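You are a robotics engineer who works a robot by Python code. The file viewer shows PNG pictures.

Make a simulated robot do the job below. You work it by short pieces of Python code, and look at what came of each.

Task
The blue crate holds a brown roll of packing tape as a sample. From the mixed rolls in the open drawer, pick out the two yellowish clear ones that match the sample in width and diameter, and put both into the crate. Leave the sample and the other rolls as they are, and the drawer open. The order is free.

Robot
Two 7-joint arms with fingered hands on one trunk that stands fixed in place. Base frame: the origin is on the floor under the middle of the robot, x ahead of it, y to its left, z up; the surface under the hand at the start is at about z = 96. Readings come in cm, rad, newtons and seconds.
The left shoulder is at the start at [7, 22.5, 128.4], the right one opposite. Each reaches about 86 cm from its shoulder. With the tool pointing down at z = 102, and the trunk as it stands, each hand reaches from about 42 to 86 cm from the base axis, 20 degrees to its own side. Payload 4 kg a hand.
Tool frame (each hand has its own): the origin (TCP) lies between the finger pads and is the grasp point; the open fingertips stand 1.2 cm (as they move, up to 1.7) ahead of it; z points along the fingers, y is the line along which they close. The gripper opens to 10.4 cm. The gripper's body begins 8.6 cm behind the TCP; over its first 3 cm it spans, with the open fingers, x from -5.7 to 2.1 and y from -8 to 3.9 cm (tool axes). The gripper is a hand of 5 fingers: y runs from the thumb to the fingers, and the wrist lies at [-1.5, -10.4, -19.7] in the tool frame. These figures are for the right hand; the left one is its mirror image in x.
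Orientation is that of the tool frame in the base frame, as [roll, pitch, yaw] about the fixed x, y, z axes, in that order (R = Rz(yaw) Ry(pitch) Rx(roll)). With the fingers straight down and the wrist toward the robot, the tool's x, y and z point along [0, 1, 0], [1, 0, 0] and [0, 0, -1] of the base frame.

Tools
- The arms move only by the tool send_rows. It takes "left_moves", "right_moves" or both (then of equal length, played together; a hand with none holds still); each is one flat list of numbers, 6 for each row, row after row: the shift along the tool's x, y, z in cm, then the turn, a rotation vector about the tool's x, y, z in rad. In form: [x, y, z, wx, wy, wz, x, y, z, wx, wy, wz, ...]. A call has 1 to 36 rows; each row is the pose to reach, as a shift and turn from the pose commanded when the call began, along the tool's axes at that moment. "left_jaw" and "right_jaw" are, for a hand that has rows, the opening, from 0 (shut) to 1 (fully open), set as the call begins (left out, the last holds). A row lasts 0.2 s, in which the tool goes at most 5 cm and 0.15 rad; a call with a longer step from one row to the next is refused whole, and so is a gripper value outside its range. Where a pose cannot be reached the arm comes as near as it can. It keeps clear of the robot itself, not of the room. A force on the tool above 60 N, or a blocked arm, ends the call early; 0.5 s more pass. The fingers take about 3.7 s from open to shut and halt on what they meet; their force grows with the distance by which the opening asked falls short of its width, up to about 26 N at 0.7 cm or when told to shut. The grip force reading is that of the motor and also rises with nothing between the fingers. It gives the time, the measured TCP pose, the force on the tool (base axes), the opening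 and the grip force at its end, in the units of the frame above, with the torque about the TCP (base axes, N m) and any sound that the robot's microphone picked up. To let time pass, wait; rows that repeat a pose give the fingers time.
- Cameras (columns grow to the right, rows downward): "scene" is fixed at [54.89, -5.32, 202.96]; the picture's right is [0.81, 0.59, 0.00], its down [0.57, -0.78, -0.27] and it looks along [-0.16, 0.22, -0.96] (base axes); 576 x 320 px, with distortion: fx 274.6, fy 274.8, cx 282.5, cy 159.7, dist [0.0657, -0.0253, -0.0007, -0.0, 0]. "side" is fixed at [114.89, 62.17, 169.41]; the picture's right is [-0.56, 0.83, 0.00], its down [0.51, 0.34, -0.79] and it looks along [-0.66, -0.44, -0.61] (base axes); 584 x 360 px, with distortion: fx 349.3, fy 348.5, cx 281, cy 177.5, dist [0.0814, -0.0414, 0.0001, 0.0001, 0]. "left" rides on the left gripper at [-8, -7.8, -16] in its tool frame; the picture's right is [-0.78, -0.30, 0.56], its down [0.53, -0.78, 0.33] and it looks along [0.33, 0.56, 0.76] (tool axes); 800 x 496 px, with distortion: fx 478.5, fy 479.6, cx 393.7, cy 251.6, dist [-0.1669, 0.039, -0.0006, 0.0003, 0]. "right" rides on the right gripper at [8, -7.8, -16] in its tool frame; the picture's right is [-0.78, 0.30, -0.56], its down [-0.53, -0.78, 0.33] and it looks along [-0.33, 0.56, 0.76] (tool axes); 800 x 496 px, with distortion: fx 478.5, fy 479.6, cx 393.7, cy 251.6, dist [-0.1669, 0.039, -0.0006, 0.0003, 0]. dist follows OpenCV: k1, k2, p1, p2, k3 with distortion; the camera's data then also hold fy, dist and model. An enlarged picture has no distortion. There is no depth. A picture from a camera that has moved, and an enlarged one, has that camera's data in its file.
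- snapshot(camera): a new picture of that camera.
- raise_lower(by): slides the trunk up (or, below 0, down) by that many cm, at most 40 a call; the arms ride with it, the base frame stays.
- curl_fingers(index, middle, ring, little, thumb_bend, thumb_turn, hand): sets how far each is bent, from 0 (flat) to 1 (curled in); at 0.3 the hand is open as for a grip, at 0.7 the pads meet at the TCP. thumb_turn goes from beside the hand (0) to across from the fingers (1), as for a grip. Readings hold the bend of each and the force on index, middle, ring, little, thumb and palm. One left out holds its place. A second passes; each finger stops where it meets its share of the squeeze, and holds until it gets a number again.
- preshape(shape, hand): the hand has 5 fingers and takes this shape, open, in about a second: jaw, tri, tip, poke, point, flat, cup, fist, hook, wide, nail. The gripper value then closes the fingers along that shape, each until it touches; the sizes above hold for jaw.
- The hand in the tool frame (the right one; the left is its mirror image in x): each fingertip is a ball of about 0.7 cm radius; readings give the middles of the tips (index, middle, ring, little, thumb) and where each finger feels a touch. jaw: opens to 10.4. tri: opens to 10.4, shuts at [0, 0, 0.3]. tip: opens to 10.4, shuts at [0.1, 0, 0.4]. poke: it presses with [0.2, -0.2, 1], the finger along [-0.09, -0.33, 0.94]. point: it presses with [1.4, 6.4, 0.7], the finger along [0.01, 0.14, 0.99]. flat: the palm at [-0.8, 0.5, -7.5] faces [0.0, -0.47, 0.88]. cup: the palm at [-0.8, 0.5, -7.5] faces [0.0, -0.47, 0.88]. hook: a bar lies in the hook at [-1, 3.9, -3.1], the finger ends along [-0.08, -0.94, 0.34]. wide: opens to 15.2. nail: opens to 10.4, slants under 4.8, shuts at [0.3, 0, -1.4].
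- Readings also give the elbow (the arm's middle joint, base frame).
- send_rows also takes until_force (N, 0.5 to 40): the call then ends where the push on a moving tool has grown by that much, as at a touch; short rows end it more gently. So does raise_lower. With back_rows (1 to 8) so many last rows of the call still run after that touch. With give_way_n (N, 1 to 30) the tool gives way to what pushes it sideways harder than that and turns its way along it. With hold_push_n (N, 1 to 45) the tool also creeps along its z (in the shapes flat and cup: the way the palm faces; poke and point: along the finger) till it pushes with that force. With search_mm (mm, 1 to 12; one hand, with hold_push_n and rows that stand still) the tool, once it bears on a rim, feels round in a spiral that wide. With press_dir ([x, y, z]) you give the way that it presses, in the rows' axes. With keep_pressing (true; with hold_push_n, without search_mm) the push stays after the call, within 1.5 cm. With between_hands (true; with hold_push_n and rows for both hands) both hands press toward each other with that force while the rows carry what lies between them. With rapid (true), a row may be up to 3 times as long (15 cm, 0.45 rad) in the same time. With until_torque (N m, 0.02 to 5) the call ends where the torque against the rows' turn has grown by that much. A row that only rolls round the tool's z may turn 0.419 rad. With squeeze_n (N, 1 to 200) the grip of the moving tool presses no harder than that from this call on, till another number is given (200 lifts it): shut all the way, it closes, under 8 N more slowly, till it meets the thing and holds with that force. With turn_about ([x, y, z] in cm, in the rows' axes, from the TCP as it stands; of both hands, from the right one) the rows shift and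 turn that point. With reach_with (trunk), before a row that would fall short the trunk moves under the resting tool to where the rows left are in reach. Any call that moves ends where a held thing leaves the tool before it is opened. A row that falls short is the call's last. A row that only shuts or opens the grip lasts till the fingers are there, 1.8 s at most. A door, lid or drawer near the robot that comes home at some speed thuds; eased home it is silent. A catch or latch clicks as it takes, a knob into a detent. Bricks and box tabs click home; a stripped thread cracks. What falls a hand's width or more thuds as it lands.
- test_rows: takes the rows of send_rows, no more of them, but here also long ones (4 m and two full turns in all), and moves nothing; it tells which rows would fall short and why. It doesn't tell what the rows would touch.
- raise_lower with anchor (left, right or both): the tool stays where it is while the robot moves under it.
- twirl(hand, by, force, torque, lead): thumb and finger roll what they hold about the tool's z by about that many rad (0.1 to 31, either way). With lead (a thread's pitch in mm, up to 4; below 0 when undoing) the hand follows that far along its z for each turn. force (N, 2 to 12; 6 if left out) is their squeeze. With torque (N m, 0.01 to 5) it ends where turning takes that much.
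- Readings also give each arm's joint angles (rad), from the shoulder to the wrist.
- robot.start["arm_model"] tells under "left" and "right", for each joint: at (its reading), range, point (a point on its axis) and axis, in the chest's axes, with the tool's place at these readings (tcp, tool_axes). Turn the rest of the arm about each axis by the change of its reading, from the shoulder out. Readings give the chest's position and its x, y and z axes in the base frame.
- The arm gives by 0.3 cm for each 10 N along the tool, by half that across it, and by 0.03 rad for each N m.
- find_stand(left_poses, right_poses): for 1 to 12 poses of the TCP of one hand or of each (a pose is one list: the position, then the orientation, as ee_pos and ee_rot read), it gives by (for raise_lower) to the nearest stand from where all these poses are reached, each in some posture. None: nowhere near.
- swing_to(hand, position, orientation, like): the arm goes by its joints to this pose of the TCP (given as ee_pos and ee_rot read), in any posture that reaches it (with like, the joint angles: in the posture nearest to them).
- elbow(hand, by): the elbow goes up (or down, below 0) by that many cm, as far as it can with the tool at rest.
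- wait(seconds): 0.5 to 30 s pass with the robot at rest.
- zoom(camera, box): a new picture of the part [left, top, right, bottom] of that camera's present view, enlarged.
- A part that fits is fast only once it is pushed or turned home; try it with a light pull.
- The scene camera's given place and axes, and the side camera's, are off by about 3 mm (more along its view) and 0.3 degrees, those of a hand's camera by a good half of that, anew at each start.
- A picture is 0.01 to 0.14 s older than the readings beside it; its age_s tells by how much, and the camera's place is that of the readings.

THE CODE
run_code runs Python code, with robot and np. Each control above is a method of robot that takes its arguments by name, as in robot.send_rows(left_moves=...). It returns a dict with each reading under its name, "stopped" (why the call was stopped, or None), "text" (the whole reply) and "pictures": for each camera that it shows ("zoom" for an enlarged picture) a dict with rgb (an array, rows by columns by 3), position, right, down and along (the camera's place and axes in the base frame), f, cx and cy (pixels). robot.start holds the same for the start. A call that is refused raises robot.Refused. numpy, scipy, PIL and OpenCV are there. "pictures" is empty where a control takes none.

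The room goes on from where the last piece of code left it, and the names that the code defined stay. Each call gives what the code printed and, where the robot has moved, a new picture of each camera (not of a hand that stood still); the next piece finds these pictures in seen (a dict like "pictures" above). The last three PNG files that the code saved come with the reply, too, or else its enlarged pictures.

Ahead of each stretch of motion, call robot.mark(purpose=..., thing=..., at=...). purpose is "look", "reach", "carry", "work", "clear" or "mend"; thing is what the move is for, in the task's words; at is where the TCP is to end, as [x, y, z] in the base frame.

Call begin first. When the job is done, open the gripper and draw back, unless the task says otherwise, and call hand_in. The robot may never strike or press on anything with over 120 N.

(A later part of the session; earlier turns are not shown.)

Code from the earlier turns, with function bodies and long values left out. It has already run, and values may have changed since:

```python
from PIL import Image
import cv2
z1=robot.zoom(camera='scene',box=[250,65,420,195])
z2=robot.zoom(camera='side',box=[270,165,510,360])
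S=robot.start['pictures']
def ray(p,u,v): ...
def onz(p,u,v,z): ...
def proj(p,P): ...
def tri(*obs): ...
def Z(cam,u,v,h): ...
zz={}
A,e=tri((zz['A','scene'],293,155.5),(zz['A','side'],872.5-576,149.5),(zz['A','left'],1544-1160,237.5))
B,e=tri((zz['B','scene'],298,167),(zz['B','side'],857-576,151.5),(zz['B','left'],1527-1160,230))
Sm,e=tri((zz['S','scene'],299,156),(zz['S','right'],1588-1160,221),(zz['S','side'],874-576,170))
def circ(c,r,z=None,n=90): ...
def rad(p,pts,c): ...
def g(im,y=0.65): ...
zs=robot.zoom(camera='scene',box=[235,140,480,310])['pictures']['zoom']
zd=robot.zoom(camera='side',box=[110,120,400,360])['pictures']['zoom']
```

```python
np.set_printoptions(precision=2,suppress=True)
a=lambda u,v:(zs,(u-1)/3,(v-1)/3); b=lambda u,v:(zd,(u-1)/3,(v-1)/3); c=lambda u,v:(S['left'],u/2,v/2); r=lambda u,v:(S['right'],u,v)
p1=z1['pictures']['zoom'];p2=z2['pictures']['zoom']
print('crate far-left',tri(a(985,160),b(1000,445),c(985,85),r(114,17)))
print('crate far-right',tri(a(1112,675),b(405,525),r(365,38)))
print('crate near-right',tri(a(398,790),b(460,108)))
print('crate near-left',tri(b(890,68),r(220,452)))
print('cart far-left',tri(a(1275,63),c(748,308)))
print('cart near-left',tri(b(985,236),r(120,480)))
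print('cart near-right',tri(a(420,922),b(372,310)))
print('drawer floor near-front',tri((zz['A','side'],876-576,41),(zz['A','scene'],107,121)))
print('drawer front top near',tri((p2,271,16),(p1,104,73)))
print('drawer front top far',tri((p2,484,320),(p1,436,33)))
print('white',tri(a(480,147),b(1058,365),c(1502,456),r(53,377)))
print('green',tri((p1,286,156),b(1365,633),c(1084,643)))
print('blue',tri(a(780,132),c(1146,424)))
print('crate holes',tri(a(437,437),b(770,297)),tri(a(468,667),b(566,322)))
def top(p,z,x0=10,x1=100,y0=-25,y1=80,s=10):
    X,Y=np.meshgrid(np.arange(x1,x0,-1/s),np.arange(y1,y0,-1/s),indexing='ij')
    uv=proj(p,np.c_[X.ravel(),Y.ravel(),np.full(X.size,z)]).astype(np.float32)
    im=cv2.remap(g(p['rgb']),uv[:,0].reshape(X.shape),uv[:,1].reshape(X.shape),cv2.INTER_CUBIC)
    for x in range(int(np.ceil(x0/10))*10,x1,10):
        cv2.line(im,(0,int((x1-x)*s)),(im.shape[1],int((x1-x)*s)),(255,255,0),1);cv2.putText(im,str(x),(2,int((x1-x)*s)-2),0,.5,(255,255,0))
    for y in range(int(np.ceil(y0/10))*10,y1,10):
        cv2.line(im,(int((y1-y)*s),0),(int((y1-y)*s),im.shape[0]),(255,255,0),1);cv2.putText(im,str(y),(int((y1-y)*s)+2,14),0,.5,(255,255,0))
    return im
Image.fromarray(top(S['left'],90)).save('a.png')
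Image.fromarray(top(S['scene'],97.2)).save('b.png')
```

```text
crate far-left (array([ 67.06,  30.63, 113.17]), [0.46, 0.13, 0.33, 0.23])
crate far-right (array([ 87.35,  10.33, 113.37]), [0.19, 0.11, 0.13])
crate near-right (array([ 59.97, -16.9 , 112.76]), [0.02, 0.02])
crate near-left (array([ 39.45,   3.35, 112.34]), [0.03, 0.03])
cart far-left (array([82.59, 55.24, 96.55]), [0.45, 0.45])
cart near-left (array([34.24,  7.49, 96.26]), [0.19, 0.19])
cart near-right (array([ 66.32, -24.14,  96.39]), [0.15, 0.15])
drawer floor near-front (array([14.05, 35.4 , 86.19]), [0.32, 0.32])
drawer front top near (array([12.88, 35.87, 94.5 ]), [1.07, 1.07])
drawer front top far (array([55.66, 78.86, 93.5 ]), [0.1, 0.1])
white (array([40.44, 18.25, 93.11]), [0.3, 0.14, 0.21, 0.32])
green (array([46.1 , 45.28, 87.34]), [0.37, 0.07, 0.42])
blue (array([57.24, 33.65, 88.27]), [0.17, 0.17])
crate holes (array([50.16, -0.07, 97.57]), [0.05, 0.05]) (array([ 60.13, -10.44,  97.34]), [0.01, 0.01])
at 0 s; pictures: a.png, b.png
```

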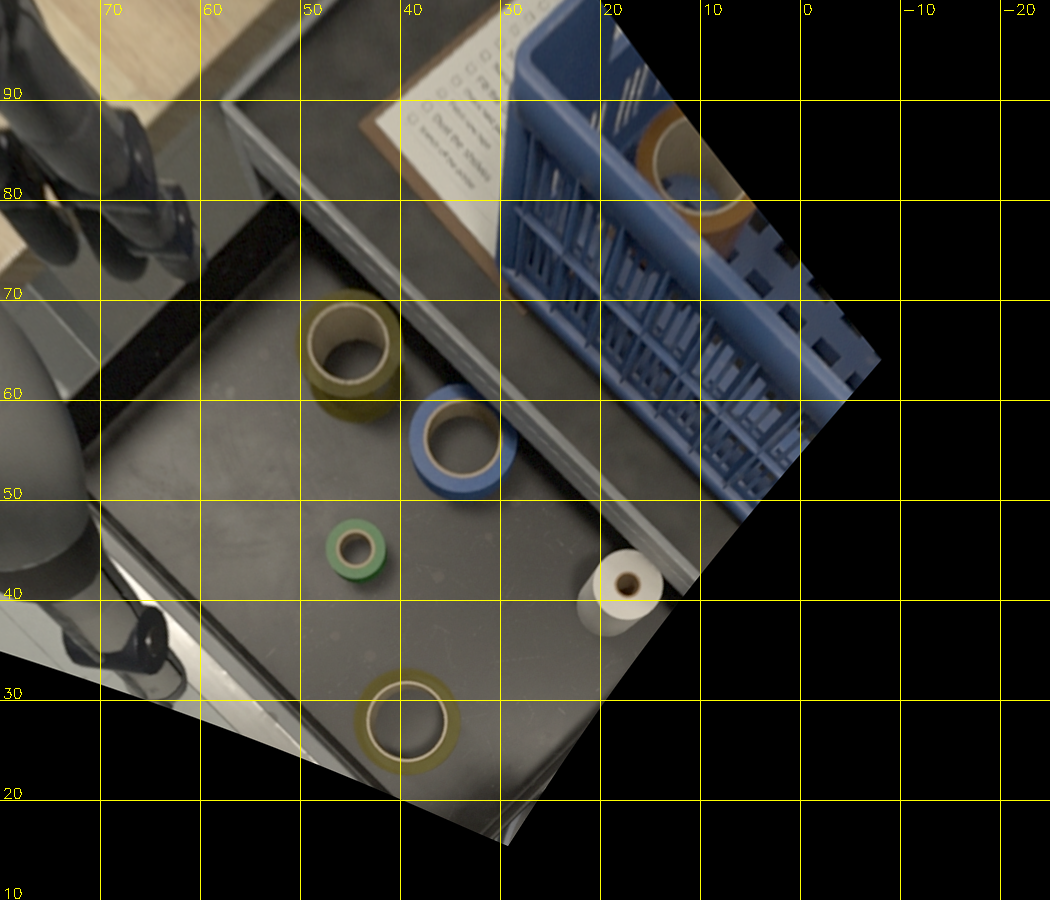

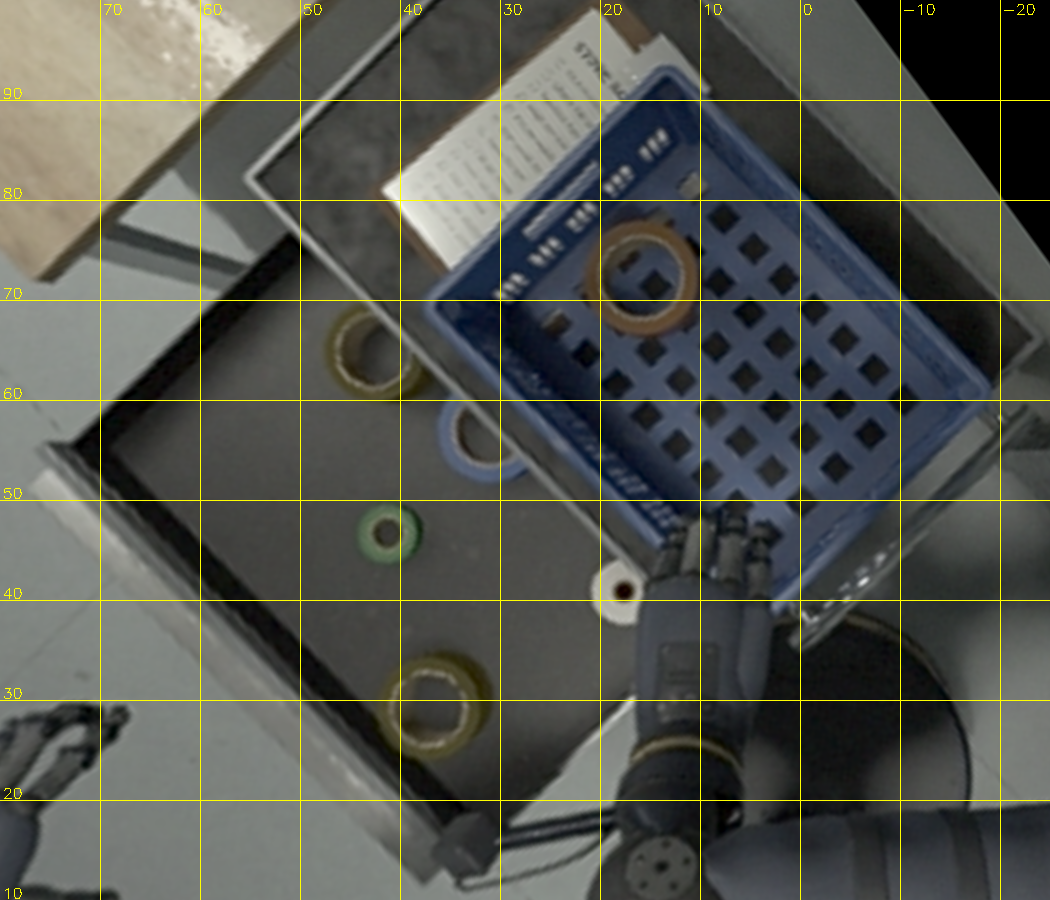

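```python
th=np.radians(44.65); U=np.array([np.cos(th),np.sin(th),0]); V=np.array([-np.sin(th),np.cos(th),0]); EZ=np.array([0,0,1.])
uv=lambda P:np.array([np.asarray(P)@U,np.asarray(P)@V,np.asarray(P)[...,2]]).T
W=lambda u,v,z:u*U+v*V+z*EZ
def topuv(p,z,u0=25,u1=100,v0=-60,v1=20,s=12):
    Vv,Uu=np.meshgrid(np.arange(v1,v0,-1/s),np.arange(u0,u1,1/s),indexing='ij')
    P=Uu.reshape(-1,1)*U+Vv.reshape(-1,1)*V+z*EZ
    q=proj(p,P).astype(np.float32)
    im=cv2.remap(g(p['rgb']),q[:,0].reshape(Uu.shape),q[:,1].reshape(Uu.shape),cv2.INTER_CUBIC)
    for u in range(int(np.ceil(u0/5))*5,u1,5):
        cv2.line(im,(int((u-u0)*s),0),(int((u-u0)*s),im.shape[0]),(200,200,0),1);cv2.putText(im,str(u),(int((u-u0)*s)+2,14),0,.5,(255,255,0))
    for v in range(int(np.ceil(v0/5))*5,v1,5):
        cv2.line(im,(0,int((v1-v)*s)),(im.shape[1],int((v1-v)*s)),(200,200,0),1);cv2.putText(im,str(v),(2,int((v1-v)*s)-2),0,.5,(255,255,0))
    return im
Image.fromarray(np.hstack([topuv(S['right'],97.2,25,75,-60,-20,18),topuv(S['right'],112.8,25,75,-60,-20,18)])).save('a.png')
h1=robot.zoom(camera='side',box=[370,0,480,110])['pictures']['zoom']
h2=robot.zoom(camera='scene',box=[200,85,310,210])['pictures']['zoom']
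h3=robot.zoom(camera='side',box=[190,0,300,100])['pictures']['zoom']
Image.fromarray(np.hstack([g(h1['rgb']),g(h3['rgb'])])).resize((2336,718),Image.BICUBIC).save('b.png')
Image.fromarray(g(h2['rgb'])).resize((1728,960),Image.BICUBIC).save('c.png')
print(uv(A),uv(B),uv(Sm))
```

```text
[47.6   8.77 89.98] [ 78.76 -13.74  89.95] [ 61.3  -39.73 101.95]
at 0 s; pictures: a.png, c.png
```

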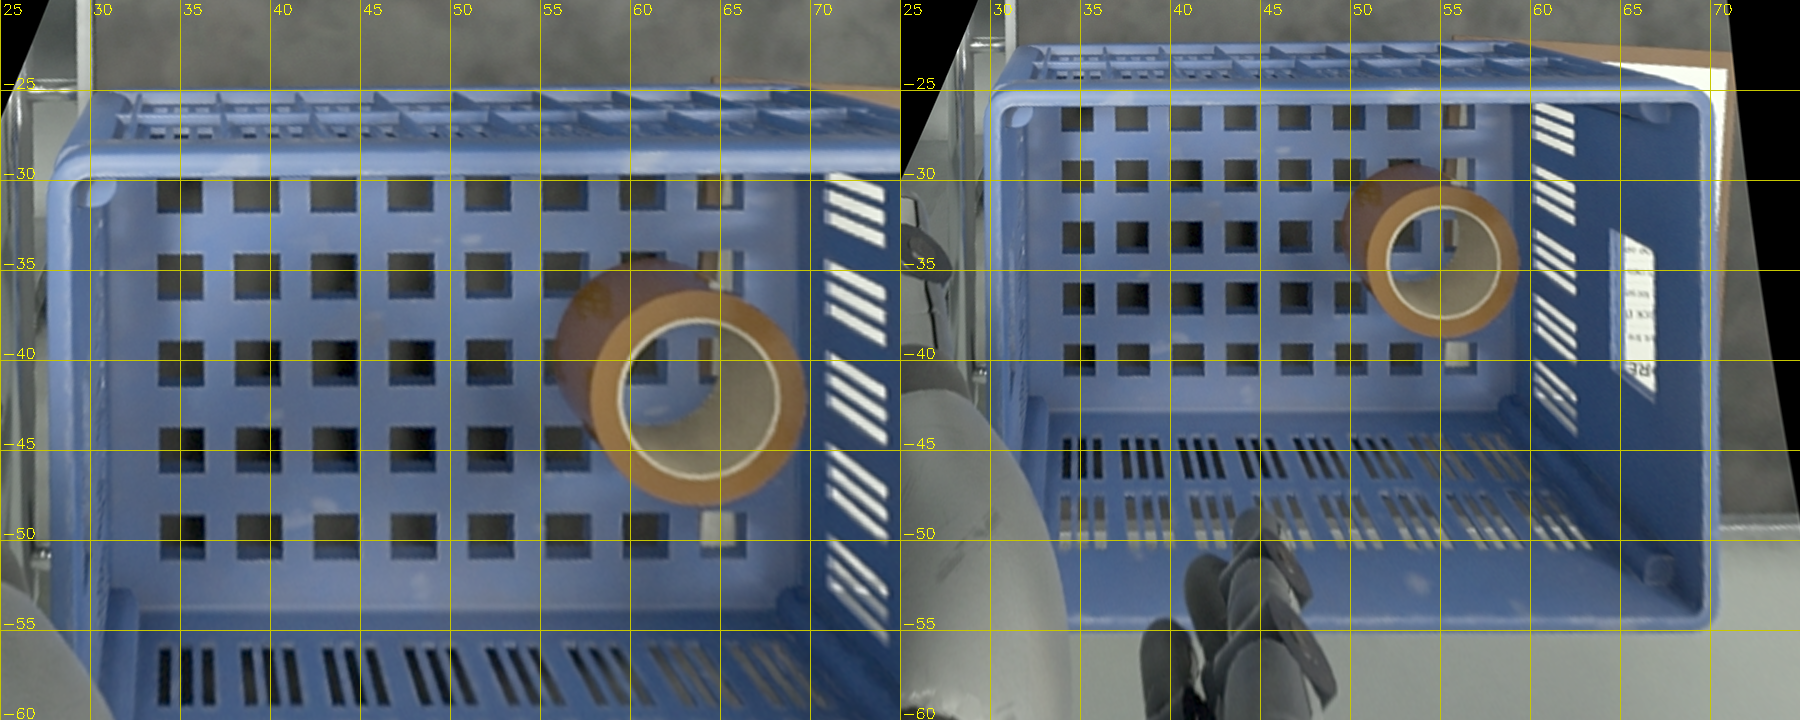

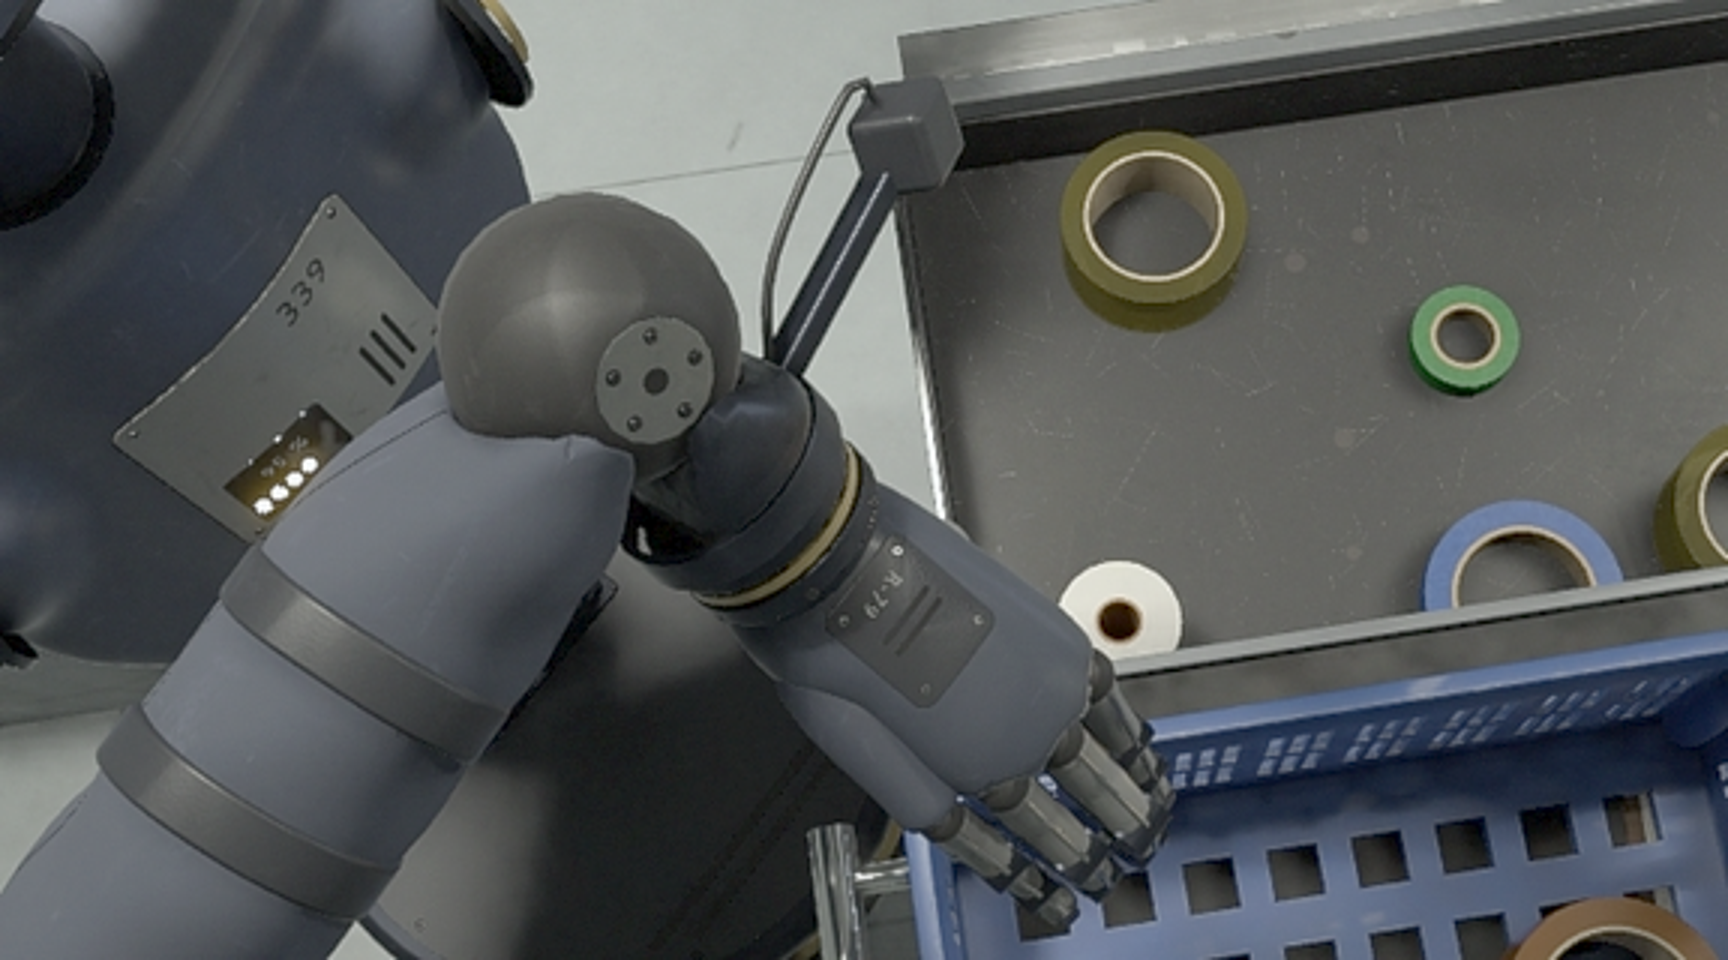

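```python
from scipy.spatial.transform import Rotation as Rot
from scipy.ndimage import gaussian_filter1d
def RH(h):
    h=np.radians(h); y=np.array([np.cos(h),np.sin(h),0]); z=np.array([0,0,-1.]); return np.c_[np.cross(y,z),y,z]
def pose_of(r,hand): return np.array(r[hand+'_ee_pos'],float),Rot.from_euler('xyz',r[hand+'_ee_rot']).as_matrix()
def path(pts,n,blend=2.0,ease=True):
    # pts: rows of x,y,z,heading ; rounded polyline, eased at the ends
    pts=np.array(pts,float); d=np.r_[0,np.cumsum(np.linalg.norm(np.diff(pts[:,:3],axis=0),axis=1))]
    s=np.linspace(0,d[-1],max(int(d[-1]*20),50)); Q=np.c_[[np.interp(s,d,pts[:,i]) for i in range(4)]].T
    if blend>0 and len(pts)>2:
        k=min(int(4*blend/(s[1]-s[0]))+2,len(Q)-1)
        E=np.r_[2*Q[0]-Q[k:0:-1],Q,2*Q[-1]-Q[-2:-k-2:-1]]
        Q=gaussian_filter1d(E,blend/(s[1]-s[0]),axis=0,mode='nearest')[k:k+len(Q)]; Q[-1]=pts[-1]
    L=np.r_[0,np.cumsum(np.linalg.norm(np.diff(Q[:,:3],axis=0),axis=1))]
    w=np.ones(n)
    if ease and n>=5: w[0]=w[-1]=.35; w[1]=w[-2]=.75
    t=np.cumsum(w)/w.sum()*L[-1]
    return np.c_[[np.interp(t,L,Q[:,i]) for i in range(4)]].T
def rows(P,p0,R0):
    out=[]
    for q in P: out+=list(R0.T@(q[:3]-p0))+list(Rot.from_matrix(R0.T@RH(q[3])).as_rotvec())
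    return [float(x) for x in out]
def grasp_tcp(c,h,z): 
    R=RH(h); p=np.array(c,float)+4.57*R[:,1]-0.25*R[:,0]; p[2]=z; return p
last=robot.start
Ac=np.array([27.78,39.45,89.95]); Bc=np.array([65.62,45.3,89.95])
gA=grasp_tcp(Ac,0,88.1); gB=grasp_tcp(Bc,50,88.1)
PA=W(42,-46.3,102); PB=W(44.5,-34,102)
tA=grasp_tcp(PA,22,100.1); tB=grasp_tcp(PB,35,100.1)
print(gA,gB,tA,tB)
ee=lambda p,h:[float(x) for x in list(p)+list(Rot.from_matrix(RH(h)).as_euler('xyz'))]
print(robot.find_stand(left_poses=[ee(gA,0),ee(gB,50),ee(tA,22),ee(tB,35),ee(tA+20*EZ,22),ee(tB+20*EZ,35)])['text'])
pl,Rl=pose_of(last,'left'); pr,Rr=pose_of(last,'right')
PL=path([[*pl,0],[*(gA+7*EZ),0]],12); PR=path([[*pr,0],[37,-25,134,0]],12)
print(robot.test_rows(left_moves=rows(PL,pl,Rl),right_moves=rows(PR,pr,Rr))['text'])
full=np.array([[*gA,0],[*(gA+12*EZ),0],[42,30,120,8],[*(tA+20*EZ),22],[*tA,22],[*(tA+18*EZ),22],[65,40,118,45],[*(gB+14*EZ),50],[*gB,50],[*(gB+3*V),50],[*(gB+3*V+32*EZ),50],[*(tB+20*EZ),35],[*tB,35]])
print(robot.test_rows(left_moves=rows(full,pl,Rl))['text'])
Image.fromarray(g(S['scene']['rgb'],.5)).resize((1728,960),Image.BICUBIC).save('a.png')
Image.fromarray(g(S['side']['rgb'],.5)).resize((1752,1080),Image.BICUBIC).save('b.png')
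```

```text
[32.35 39.2  88.1 ] [68.75 48.64 88.1 ] [ 66.75  -1.94 100.1 ] [ 59.44   9.5  100.1 ]
by: None
every row is in reach
left fingertips at the last pose, as now bent (base frame): [[38.1, 38.7, 94.8], [38.2, 40.4, 94.7], [38.3, 42.1, 95.1], [38.0, 43.6, 97.0], [26.4, 39.3, 94.9]]
right fingertips at the last pose, as now bent (base frame): [[42.7, -24.4, 133.7], [42.8, -26.1, 133.6], [42.8, -27.8, 134.0], [42.6, -29.3, 135.9], [31.0, -25.0, 133.9]]
left hand would fall short: row 4, 5, 6, 7, 12, 13 (row 4: the arm would meet the other arm; short by 17.0 cm and 0.105 rad; another posture of the arm reaches the last pose; with reach_with the robot looks for a place from which the rows are in reach)
left fingertips at the last pose, as now bent (base frame): [[64.5, 12.4, 99.8], [63.6, 13.9, 99.7], [62.7, 15.3, 100.1], [61.6, 16.4, 102.0], [54.6, 6.2, 99.9]]
at 0 s; pictures: scene, side, a.png, b.png
```

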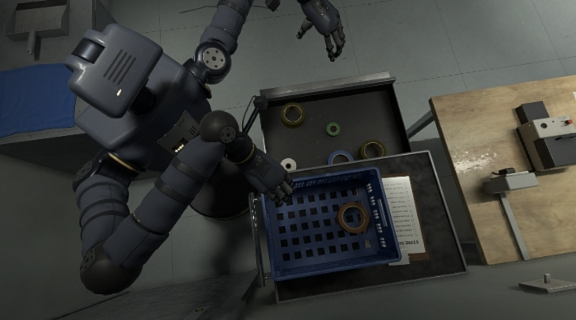

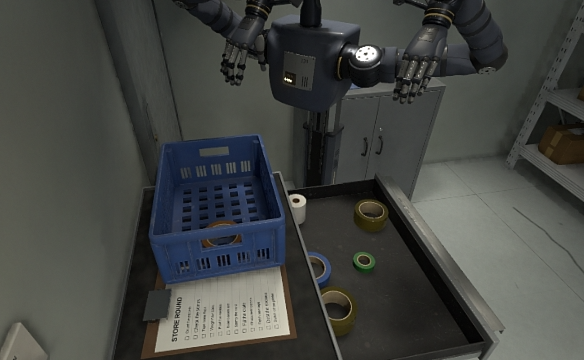

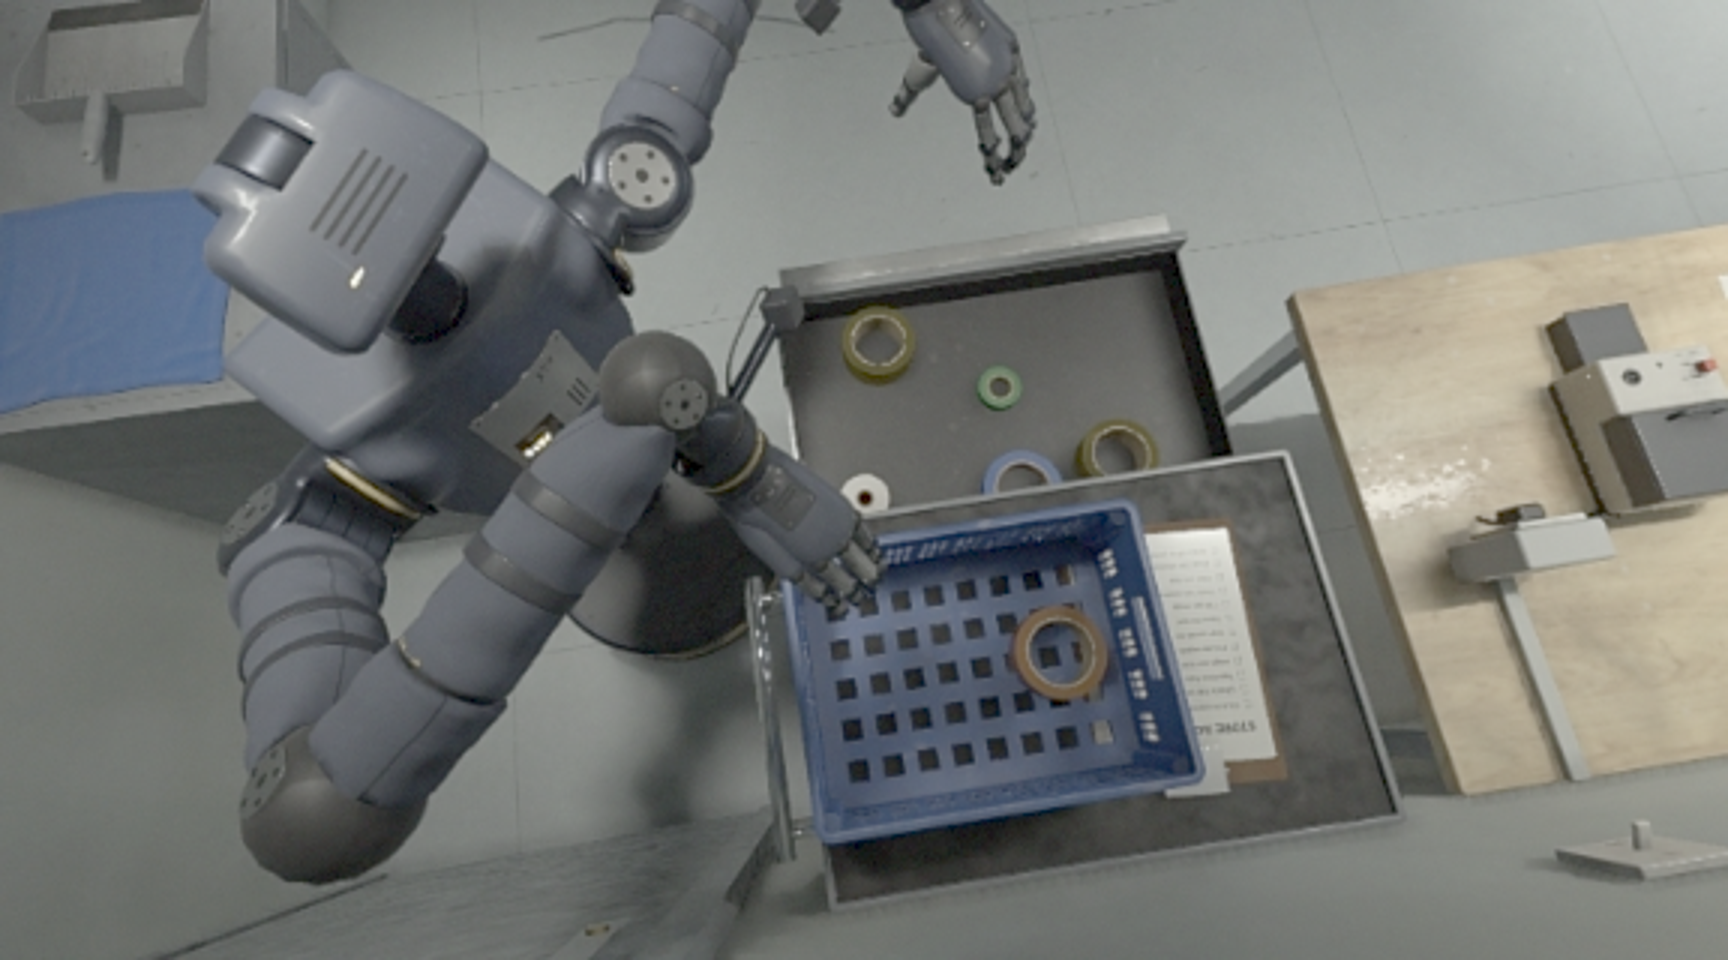

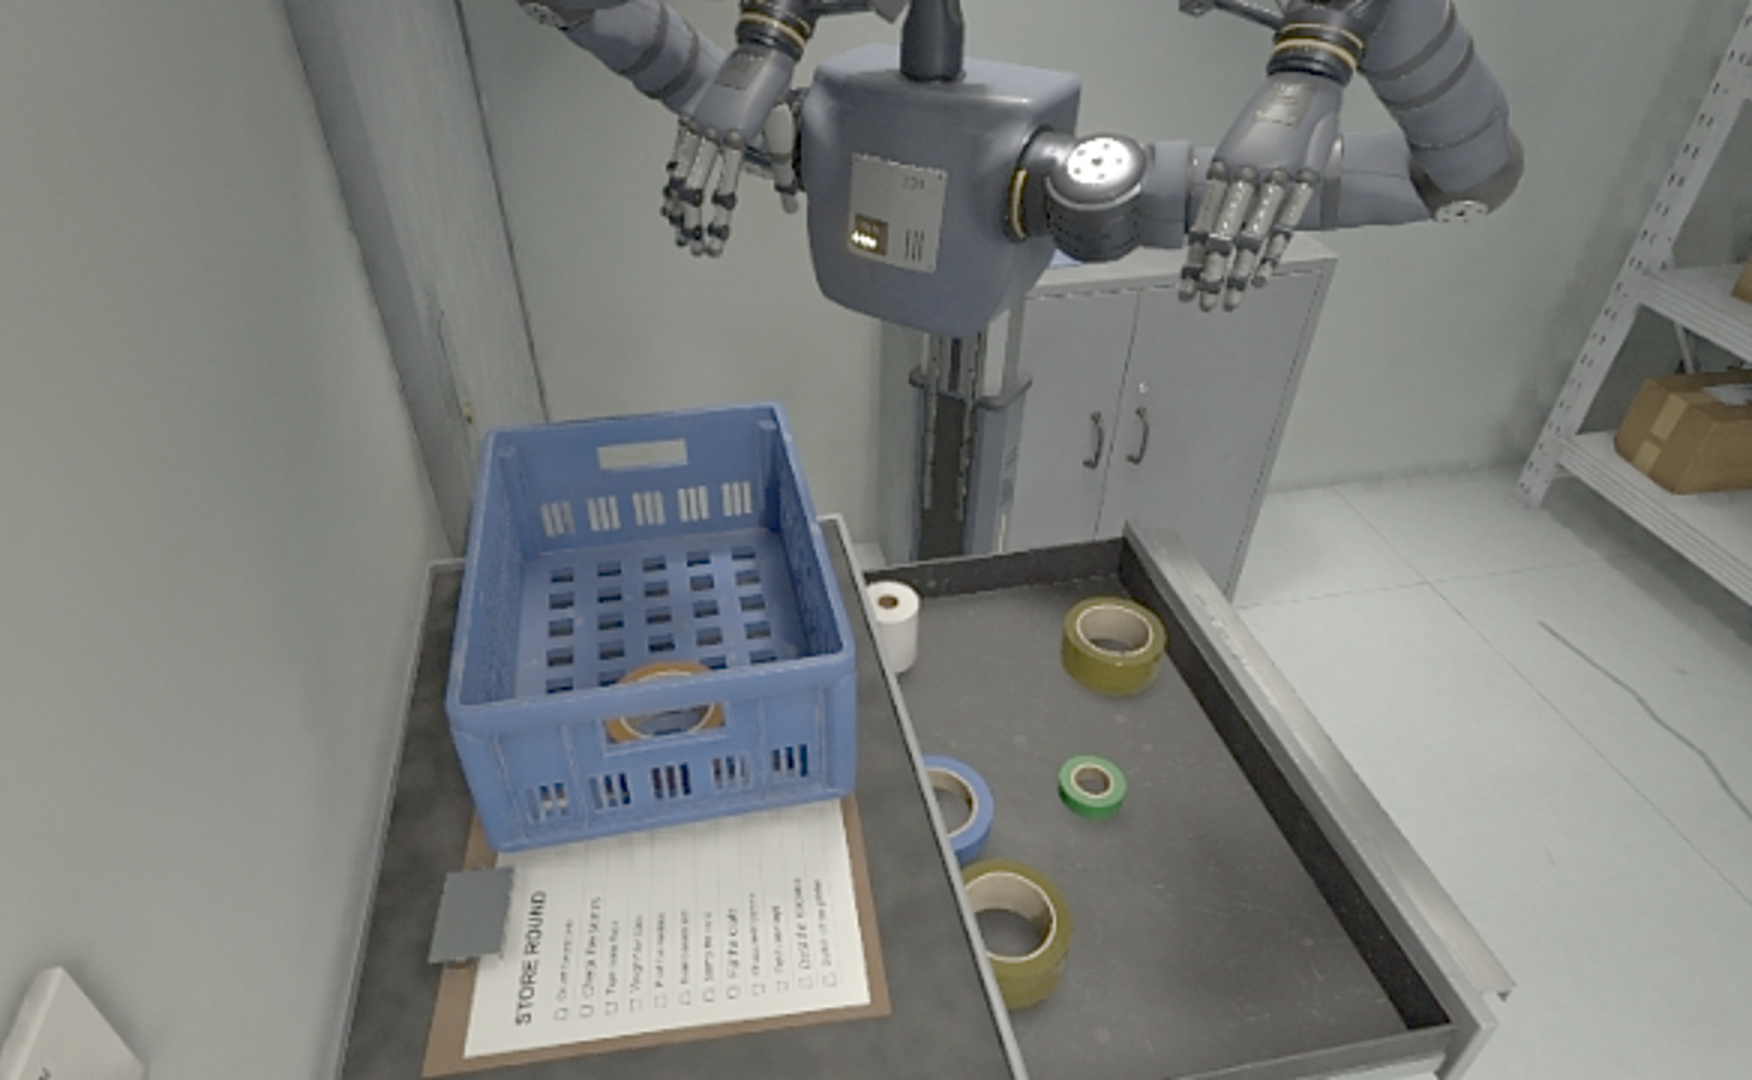

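```python
for tgt in ([37,-25,134,0],[36,-20,134,0]):
    print(robot.test_rows(left_moves=rows(full,pl,Rl),right_moves=rows(np.array([tgt]*len(full),float),pr,Rr))['text'])
for p,h in ((gA,0),(gB,50)):
    print(robot.find_stand(left_poses=[ee(p,h)])['text'])
```

```text
every row is in reach
left fingertips at the last pose, as now bent (base frame): [[64.5, 12.4, 99.8], [63.6, 13.9, 99.7], [62.7, 15.3, 100.1], [61.6, 16.4, 102.0], [54.6, 6.2, 99.9]]
right fingertips at the last pose, as now bent (base frame): [[42.7, -24.4, 133.7], [42.8, -26.1, 133.6], [42.8, -27.8, 134.0], [42.6, -29.3, 135.9], [31.0, -25.0, 133.9]]
every row is in reach
left fingertips at the last pose, as now bent (base frame): [[64.5, 12.4, 99.8], [63.6, 13.9, 99.7], [62.7, 15.3, 100.1], [61.6, 16.4, 102.0], [54.6, 6.2, 99.9]]
right fingertips at the last pose, as now bent (base frame): [[41.7, -19.4, 133.7], [41.8, -21.1, 133.6], [41.8, -22.8, 134.0], [41.6, -24.3, 135.9], [30.0, -20.0, 133.9]]
by: 0.0
by: -20.0
at 0 s; pictures: scene, side
```

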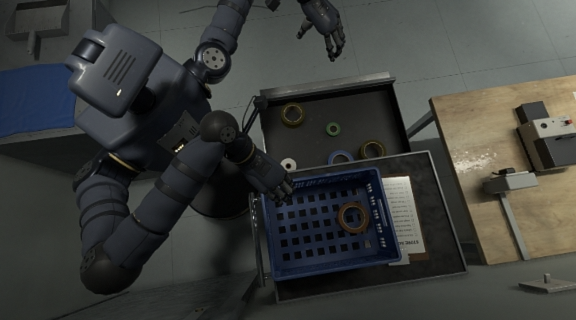

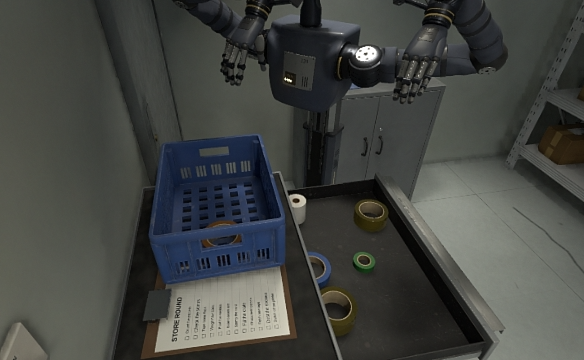

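```python
def show(r,hand='left'):
    print('stopped',r['stopped'],'t',r['time_s'])
    for k in r:
        if k.startswith(hand) or k.startswith('chest p') or 'sound' in k: print(' ',k,r[k])
pre=gA+6*EZ
PL=path([[*pl,0],[*pre,0]],12); PR=path([[*pr,0],[36,-22,134,0]],12)
robot.mark(purpose='reach',thing='near yellowish clear roll',at=[float(x) for x in pre])
last=robot.send_rows(left_moves=rows(PL,pl,Rl),right_moves=rows(PR,pr,Rr),left_jaw=0.44)
cmd=(pre.copy(),0)
print(last['text'])
```

```text
time_s: 2.9
left_ee_pos: [32.3, 39.41, 94.18]
left_ee_rot: [3.141, 0.0, 1.571]
left_wrist_force: [0.1, -0.8, -0.5]
left_moment: [0.02, -0.01, 0.01]
left_gripper_width: 4.7
left_finger_force: 0.1
left_shape: jaw
left_bend: [0.53, 0.52, 0.53, 0.53, 0.51, 1.0]
left_finger forces: [0.0, 0.0, 0.1, 0.0, 0.1, 0.0]
left_fingertips: [[-0.6, 2.98, 0.4], [1.04, 3.02, 0.37], [2.73, 3.0, 0.0], [4.21, 3.2, -1.26], [-0.11, -3.07, 0.35]]
left_joint angles: [1.237, 1.864, -1.932, 2.372, 0.443, -0.597, 1.091]
left_elbow: [-0.35, 54.79, 130.34]
right_ee_pos: [35.9, -21.89, 134.01]
right_ee_rot: [3.14, -0.001, 1.57]
right_wrist_force: [0.0, 0.9, -0.4]
right_moment: [0.02, 0.01, -0.02]
right_gripper_width: 10.35
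right_finger_force: 0.1
right_shape: jaw
right_bend: [0.3, 0.3, 0.3, 0.3, 0.3, 0.97]
right_finger forces: [0.1, 0.0, 0.0, 0.0, 0.0, 0.0]
right_fingertips: [[0.63, 5.8, 0.31], [-1.1, 5.96, 0.42], [-2.79, 5.9, 0.01], [-4.32, 5.73, -1.91], [-0.05, -5.92, 0.16]]
right_joint angles: [2.241, 1.077, -1.264, 2.248, -1.351, 1.817, -1.941]
right_elbow: [19.98, -50.56, 139.57]
left joints allow a turn about the tool's z of: [0.349, -1.92]
right joints allow a turn about the tool's z of: [2.443, -0.873]
trunk travel left (down, up): [-77.9, 16.1]
chest position: [0.0, 0.1, 128.44]
chest axes: [[1.0, 0.0001, -0.0002], [-0.0001, 1.0, -0.0002], [0.0002, 0.0002, 1.0]]
at 3 s; pictures: scene, right, left, side
```

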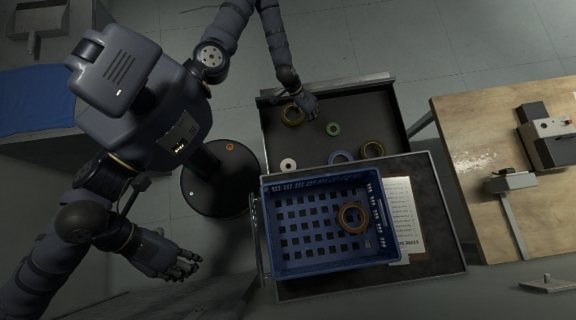

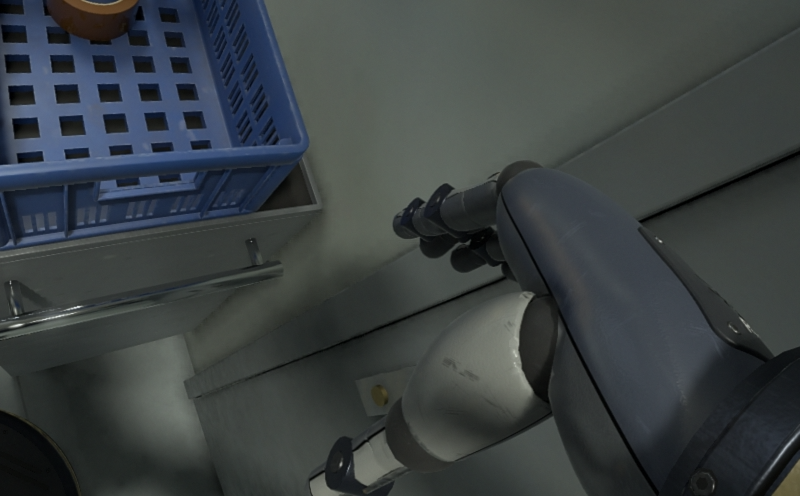

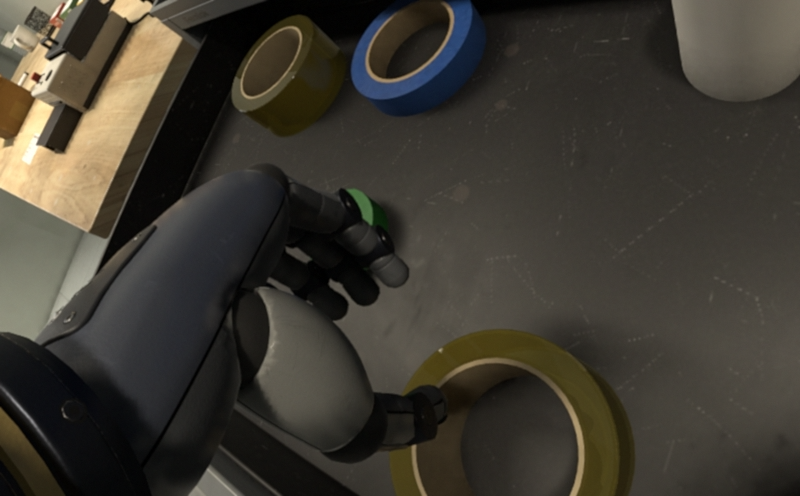

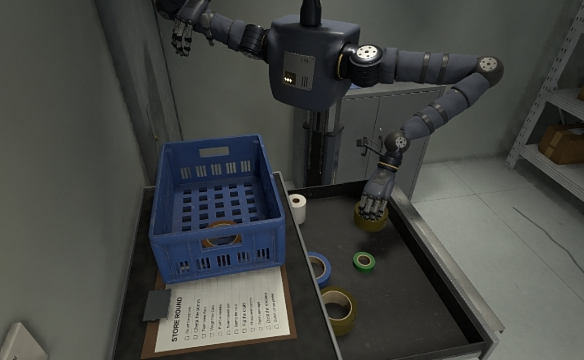

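```python
L1=seen['left']
def fitcore(p,c0,r=3.925,show=None,free_z=False):
    from scipy.optimize import least_squares
    from scipy.ndimage import map_coordinates
    im=p['rgb'].astype(float); gray=im[...,2]+im[...,0]
    pts=[]
    for t in np.linspace(0,2*np.pi,120,endpoint=False):
        rr=np.linspace(r-.8,r+.8,81); P=np.c_[c0[0]+rr*np.cos(t),c0[1]+rr*np.sin(t),np.full(81,c0[2])]
        q=proj(p,P)
        if (q<1).any() or (q[:,0]>im.shape[1]-2).any() or (q[:,1]>im.shape[0]-2).any(): continue
        s=gaussian_filter1d(map_coordinates(gray,[q[:,1],q[:,0]],order=1),2)
        sc=np.minimum(s[11:-11]-s[:-22],s[11:-11]-s[22:]); 
        if sc.max()>18:
            idx=np.where(sc>.6*sc.max())[0]
            if idx[-1]-idx[0]<16: pts.append(q[int(round(idx.mean()))+11])
    pts=np.array(pts)
    def res(x):
        z=x[2] if free_z else c0[2]; rr=r if free_z else x[2]
        P=np.array([onz(p,u,v,z) for u,v in pts]); return np.linalg.norm(P[:,:2]-x[:2],axis=1)-rr
    s=least_squares(res,[c0[0],c0[1],c0[2] if free_z else r],loss='cauchy',f_scale=.05)
    return s.x,len(pts),np.median(abs(s.fun))
print(fitcore(L1,Ac),fitcore(L1,Ac,free_z=True))
print(fitcore(zz['A','left'],Ac),fitcore(zz['B','left'],Bc),fitcore(L1,Bc))
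im=g(L1['rgb'])
for cc in (Ac,Bc):
  for r_,dz in ((5.35,0),(5.35,-4.8),(3.8,0),(3.8,-4.8)):
    for q in proj(L1,circ(cc,r_,cc[2]+dz)): cv2.circle(im,(int(round(q[0])),int(round(q[1]))),1,(255,0,0) if dz==0 else (0,255,255),-1)
Image.fromarray(im).resize((1600,992),Image.BICUBIC).save('a.png')
```

```text
(array([27.82, 39.25,  3.87]), 60, np.float64(0.006244080471713209)) (array([27.87, 39.36, 89.68]), 60, np.float64(0.006405693649669697))
(array([27.85, 39.35,  3.9 ]), 120, np.float64(0.007177761412991757)) (array([65.64, 45.2 ,  3.9 ]), 120, np.float64(0.007518844915330725)) (array([65.17, 45.06,  3.86]), 120, np.float64(0.009990128540131371))
at 3 s; pictures: a.png
```

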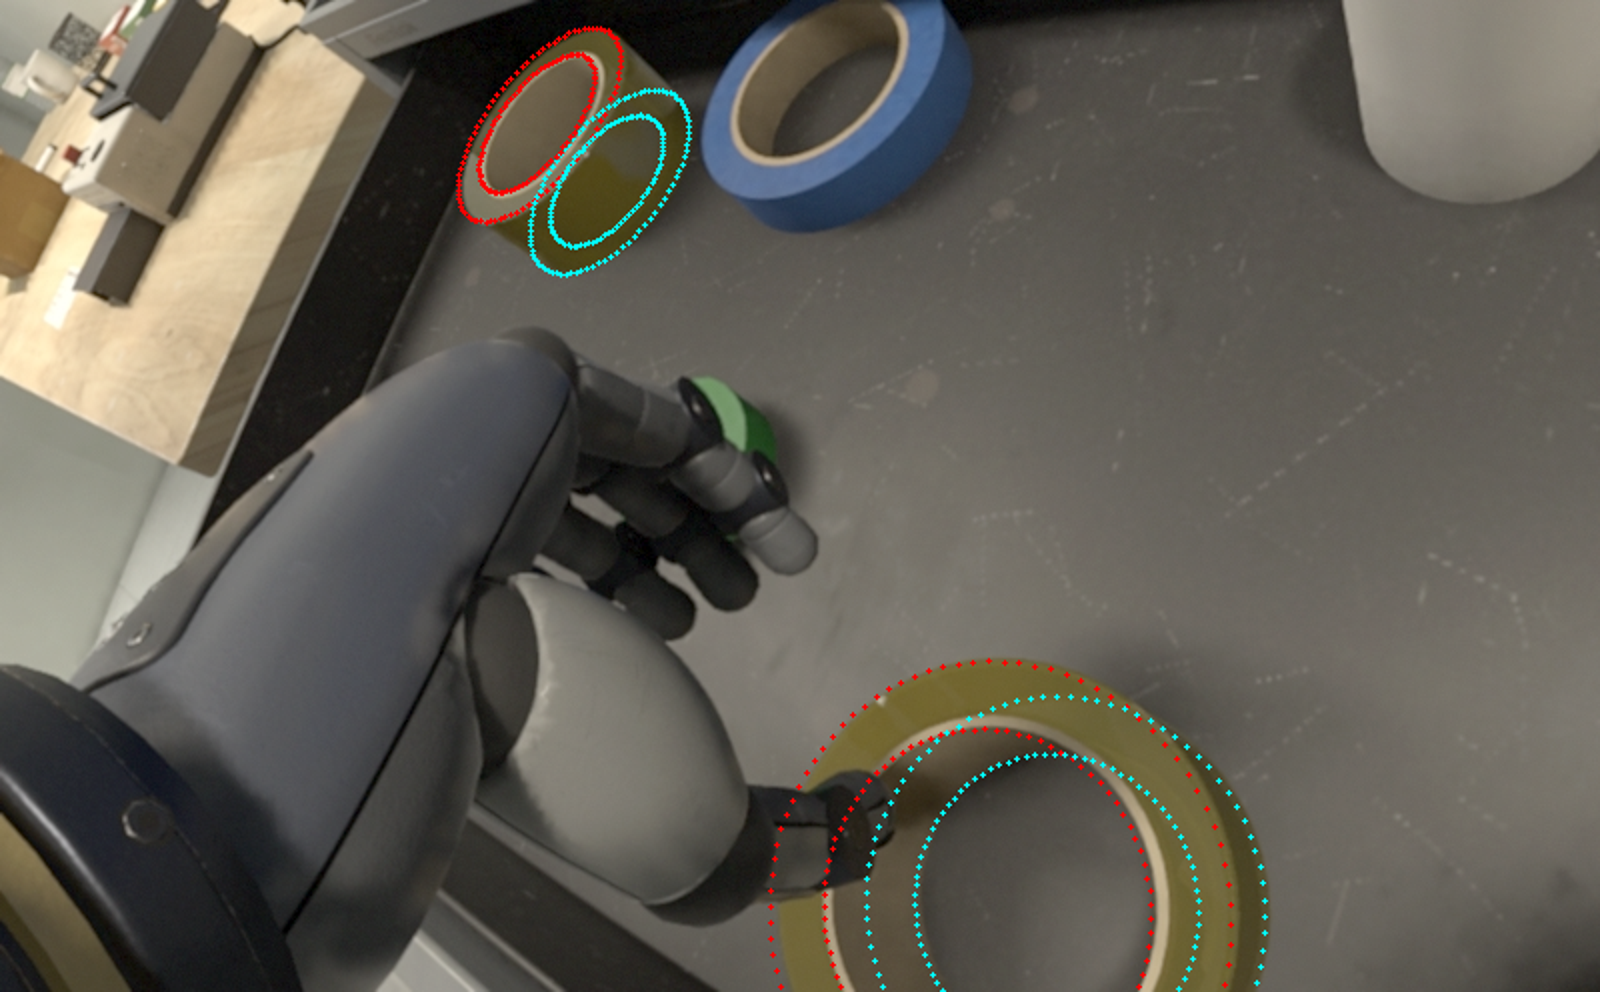

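```python
Ac=np.array([27.86,39.35,89.7]); gA=grasp_tcp(Ac,0,87.9)
def go(pts,n,blend=2.0,ease=True,**kw):
    global last
    p,R=pose_of(last,'left'); h=np.degrees(np.arctan2(R[1,1],R[0,1]))
    P=path([[*p,h]]+[list(q) for q in pts],n,blend,ease)
    last=robot.send_rows(left_moves=rows(P,p,R),**kw); return last
robot.mark(purpose='reach',thing='near yellowish clear roll',at=[float(x) for x in gA])
go([[*gA,0]],5); show(last)
if last['stopped'] is None and np.linalg.norm(last['left_wrist_force'])<4:
    last=robot.send_rows(left_moves=[0]*6,left_jaw=0.0); print(last['text'])
```

```text
stopped None t 4.3
  left_ee_pos [32.56, 39.09, 87.84]
  left_ee_rot [3.141, 0.0, 1.571]
  left_wrist_force [0.1, 0.4, 0.2]
  left_moment [0.0, 0.03, -0.01]
  left_gripper_width 4.7
  left_finger_force 0.0
  left_shape jaw
  left_bend [0.53, 0.52, 0.53, 0.53, 0.51, 1.0]
  left_finger forces [0.0, 0.0, 0.0, 0.0, 0.1, 0.0]
  left_fingertips [[-0.6, 2.98, 0.4], [1.04, 3.02, 0.37], [2.73, 3.0, 0.0], [4.21, 3.2, -1.26], [-0.11, -3.07, 0.35]]
  left_joint angles [1.311, 1.703, -2.204, 2.244, 0.068, -0.571, 1.435]
  left_elbow [3.87, 55.3, 127.79]
  left joints allow a turn about the tool's z of [0.349, -1.92]
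  chest position [-0.03, 0.0, 128.43]
time_s: 7.1
left_ee_pos: [32.4, 38.94, 87.8]
left_ee_rot: [3.141, 0.0, 1.571]
left_wrist_force: [0.1, 0.0, 0.2]
left_mean force: [0.05, 0.01, 0.1]
left_moment: [-0.01, -0.05, -0.02]
left_gripper_width: 0.64
left_finger_force: 25.8
left_shape: jaw
left_bend: [0.7, 0.7, 0.71, 0.71, 0.62, 1.0]
left_finger forces: [14.2, 8.4, 0.3, 0.0, 22.6, 0.1]
left_fingertips: [[-0.56, 0.67, 0.3], [1.02, 0.83, 0.39], [2.86, 0.23, 0.08], [4.22, 0.42, -1.19], [0.03, -1.56, 0.16]]
left_touch: [[-0.48, 0.2, 0.45], [1.07, 0.25, 0.42], [2.47, -0.41, 0.12], -, [-0.05, -1.17, 0.18]]
left_joint angles: [1.311, 1.703, -2.206, 2.246, 0.061, -0.571, 1.44]
left_elbow: [3.87, 55.3, 127.79]
right_ee_pos: [35.92, -21.87, 134.02]
right_ee_rot: [3.14, -0.001, 1.57]
right_wrist_force: [-0.6, -0.6, -0.3]
right_mean force: [0.06, -0.01, -0.01]
right_moment: [0.03, 0.01, 0.0]
right_gripper_width: 10.35
right_finger_force: 0.0
right_shape: jaw
right_bend: [0.3, 0.3, 0.3, 0.3, 0.3, 0.97]
right_finger forces: [0.1, 0.0, 0.1, 0.0, 0.0, 0.0]
right_fingertips: [[0.63, 5.8, 0.31], [-1.1, 5.96, 0.42], [-2.79, 5.9, 0.01], [-4.32, 5.73, -1.91], [-0.05, -5.92, 0.16]]
right_joint angles: [2.244, 1.073, -1.264, 2.243, -1.349, 1.82, -1.941]
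right_elbow: [19.98, -50.56, 139.57]
left joints allow a turn about the tool's z of: [0.349, -1.92]
trunk travel left (down, up): [-77.9, 16.1]
chest position: [-0.02, 0.01, 128.43]
chest axes: [[1.0, 0.0, -0.0002], [0.0, 1.0, -0.0001], [0.0002, 0.0001, 1.0]]
at 7 s; pictures: scene, left, side
```

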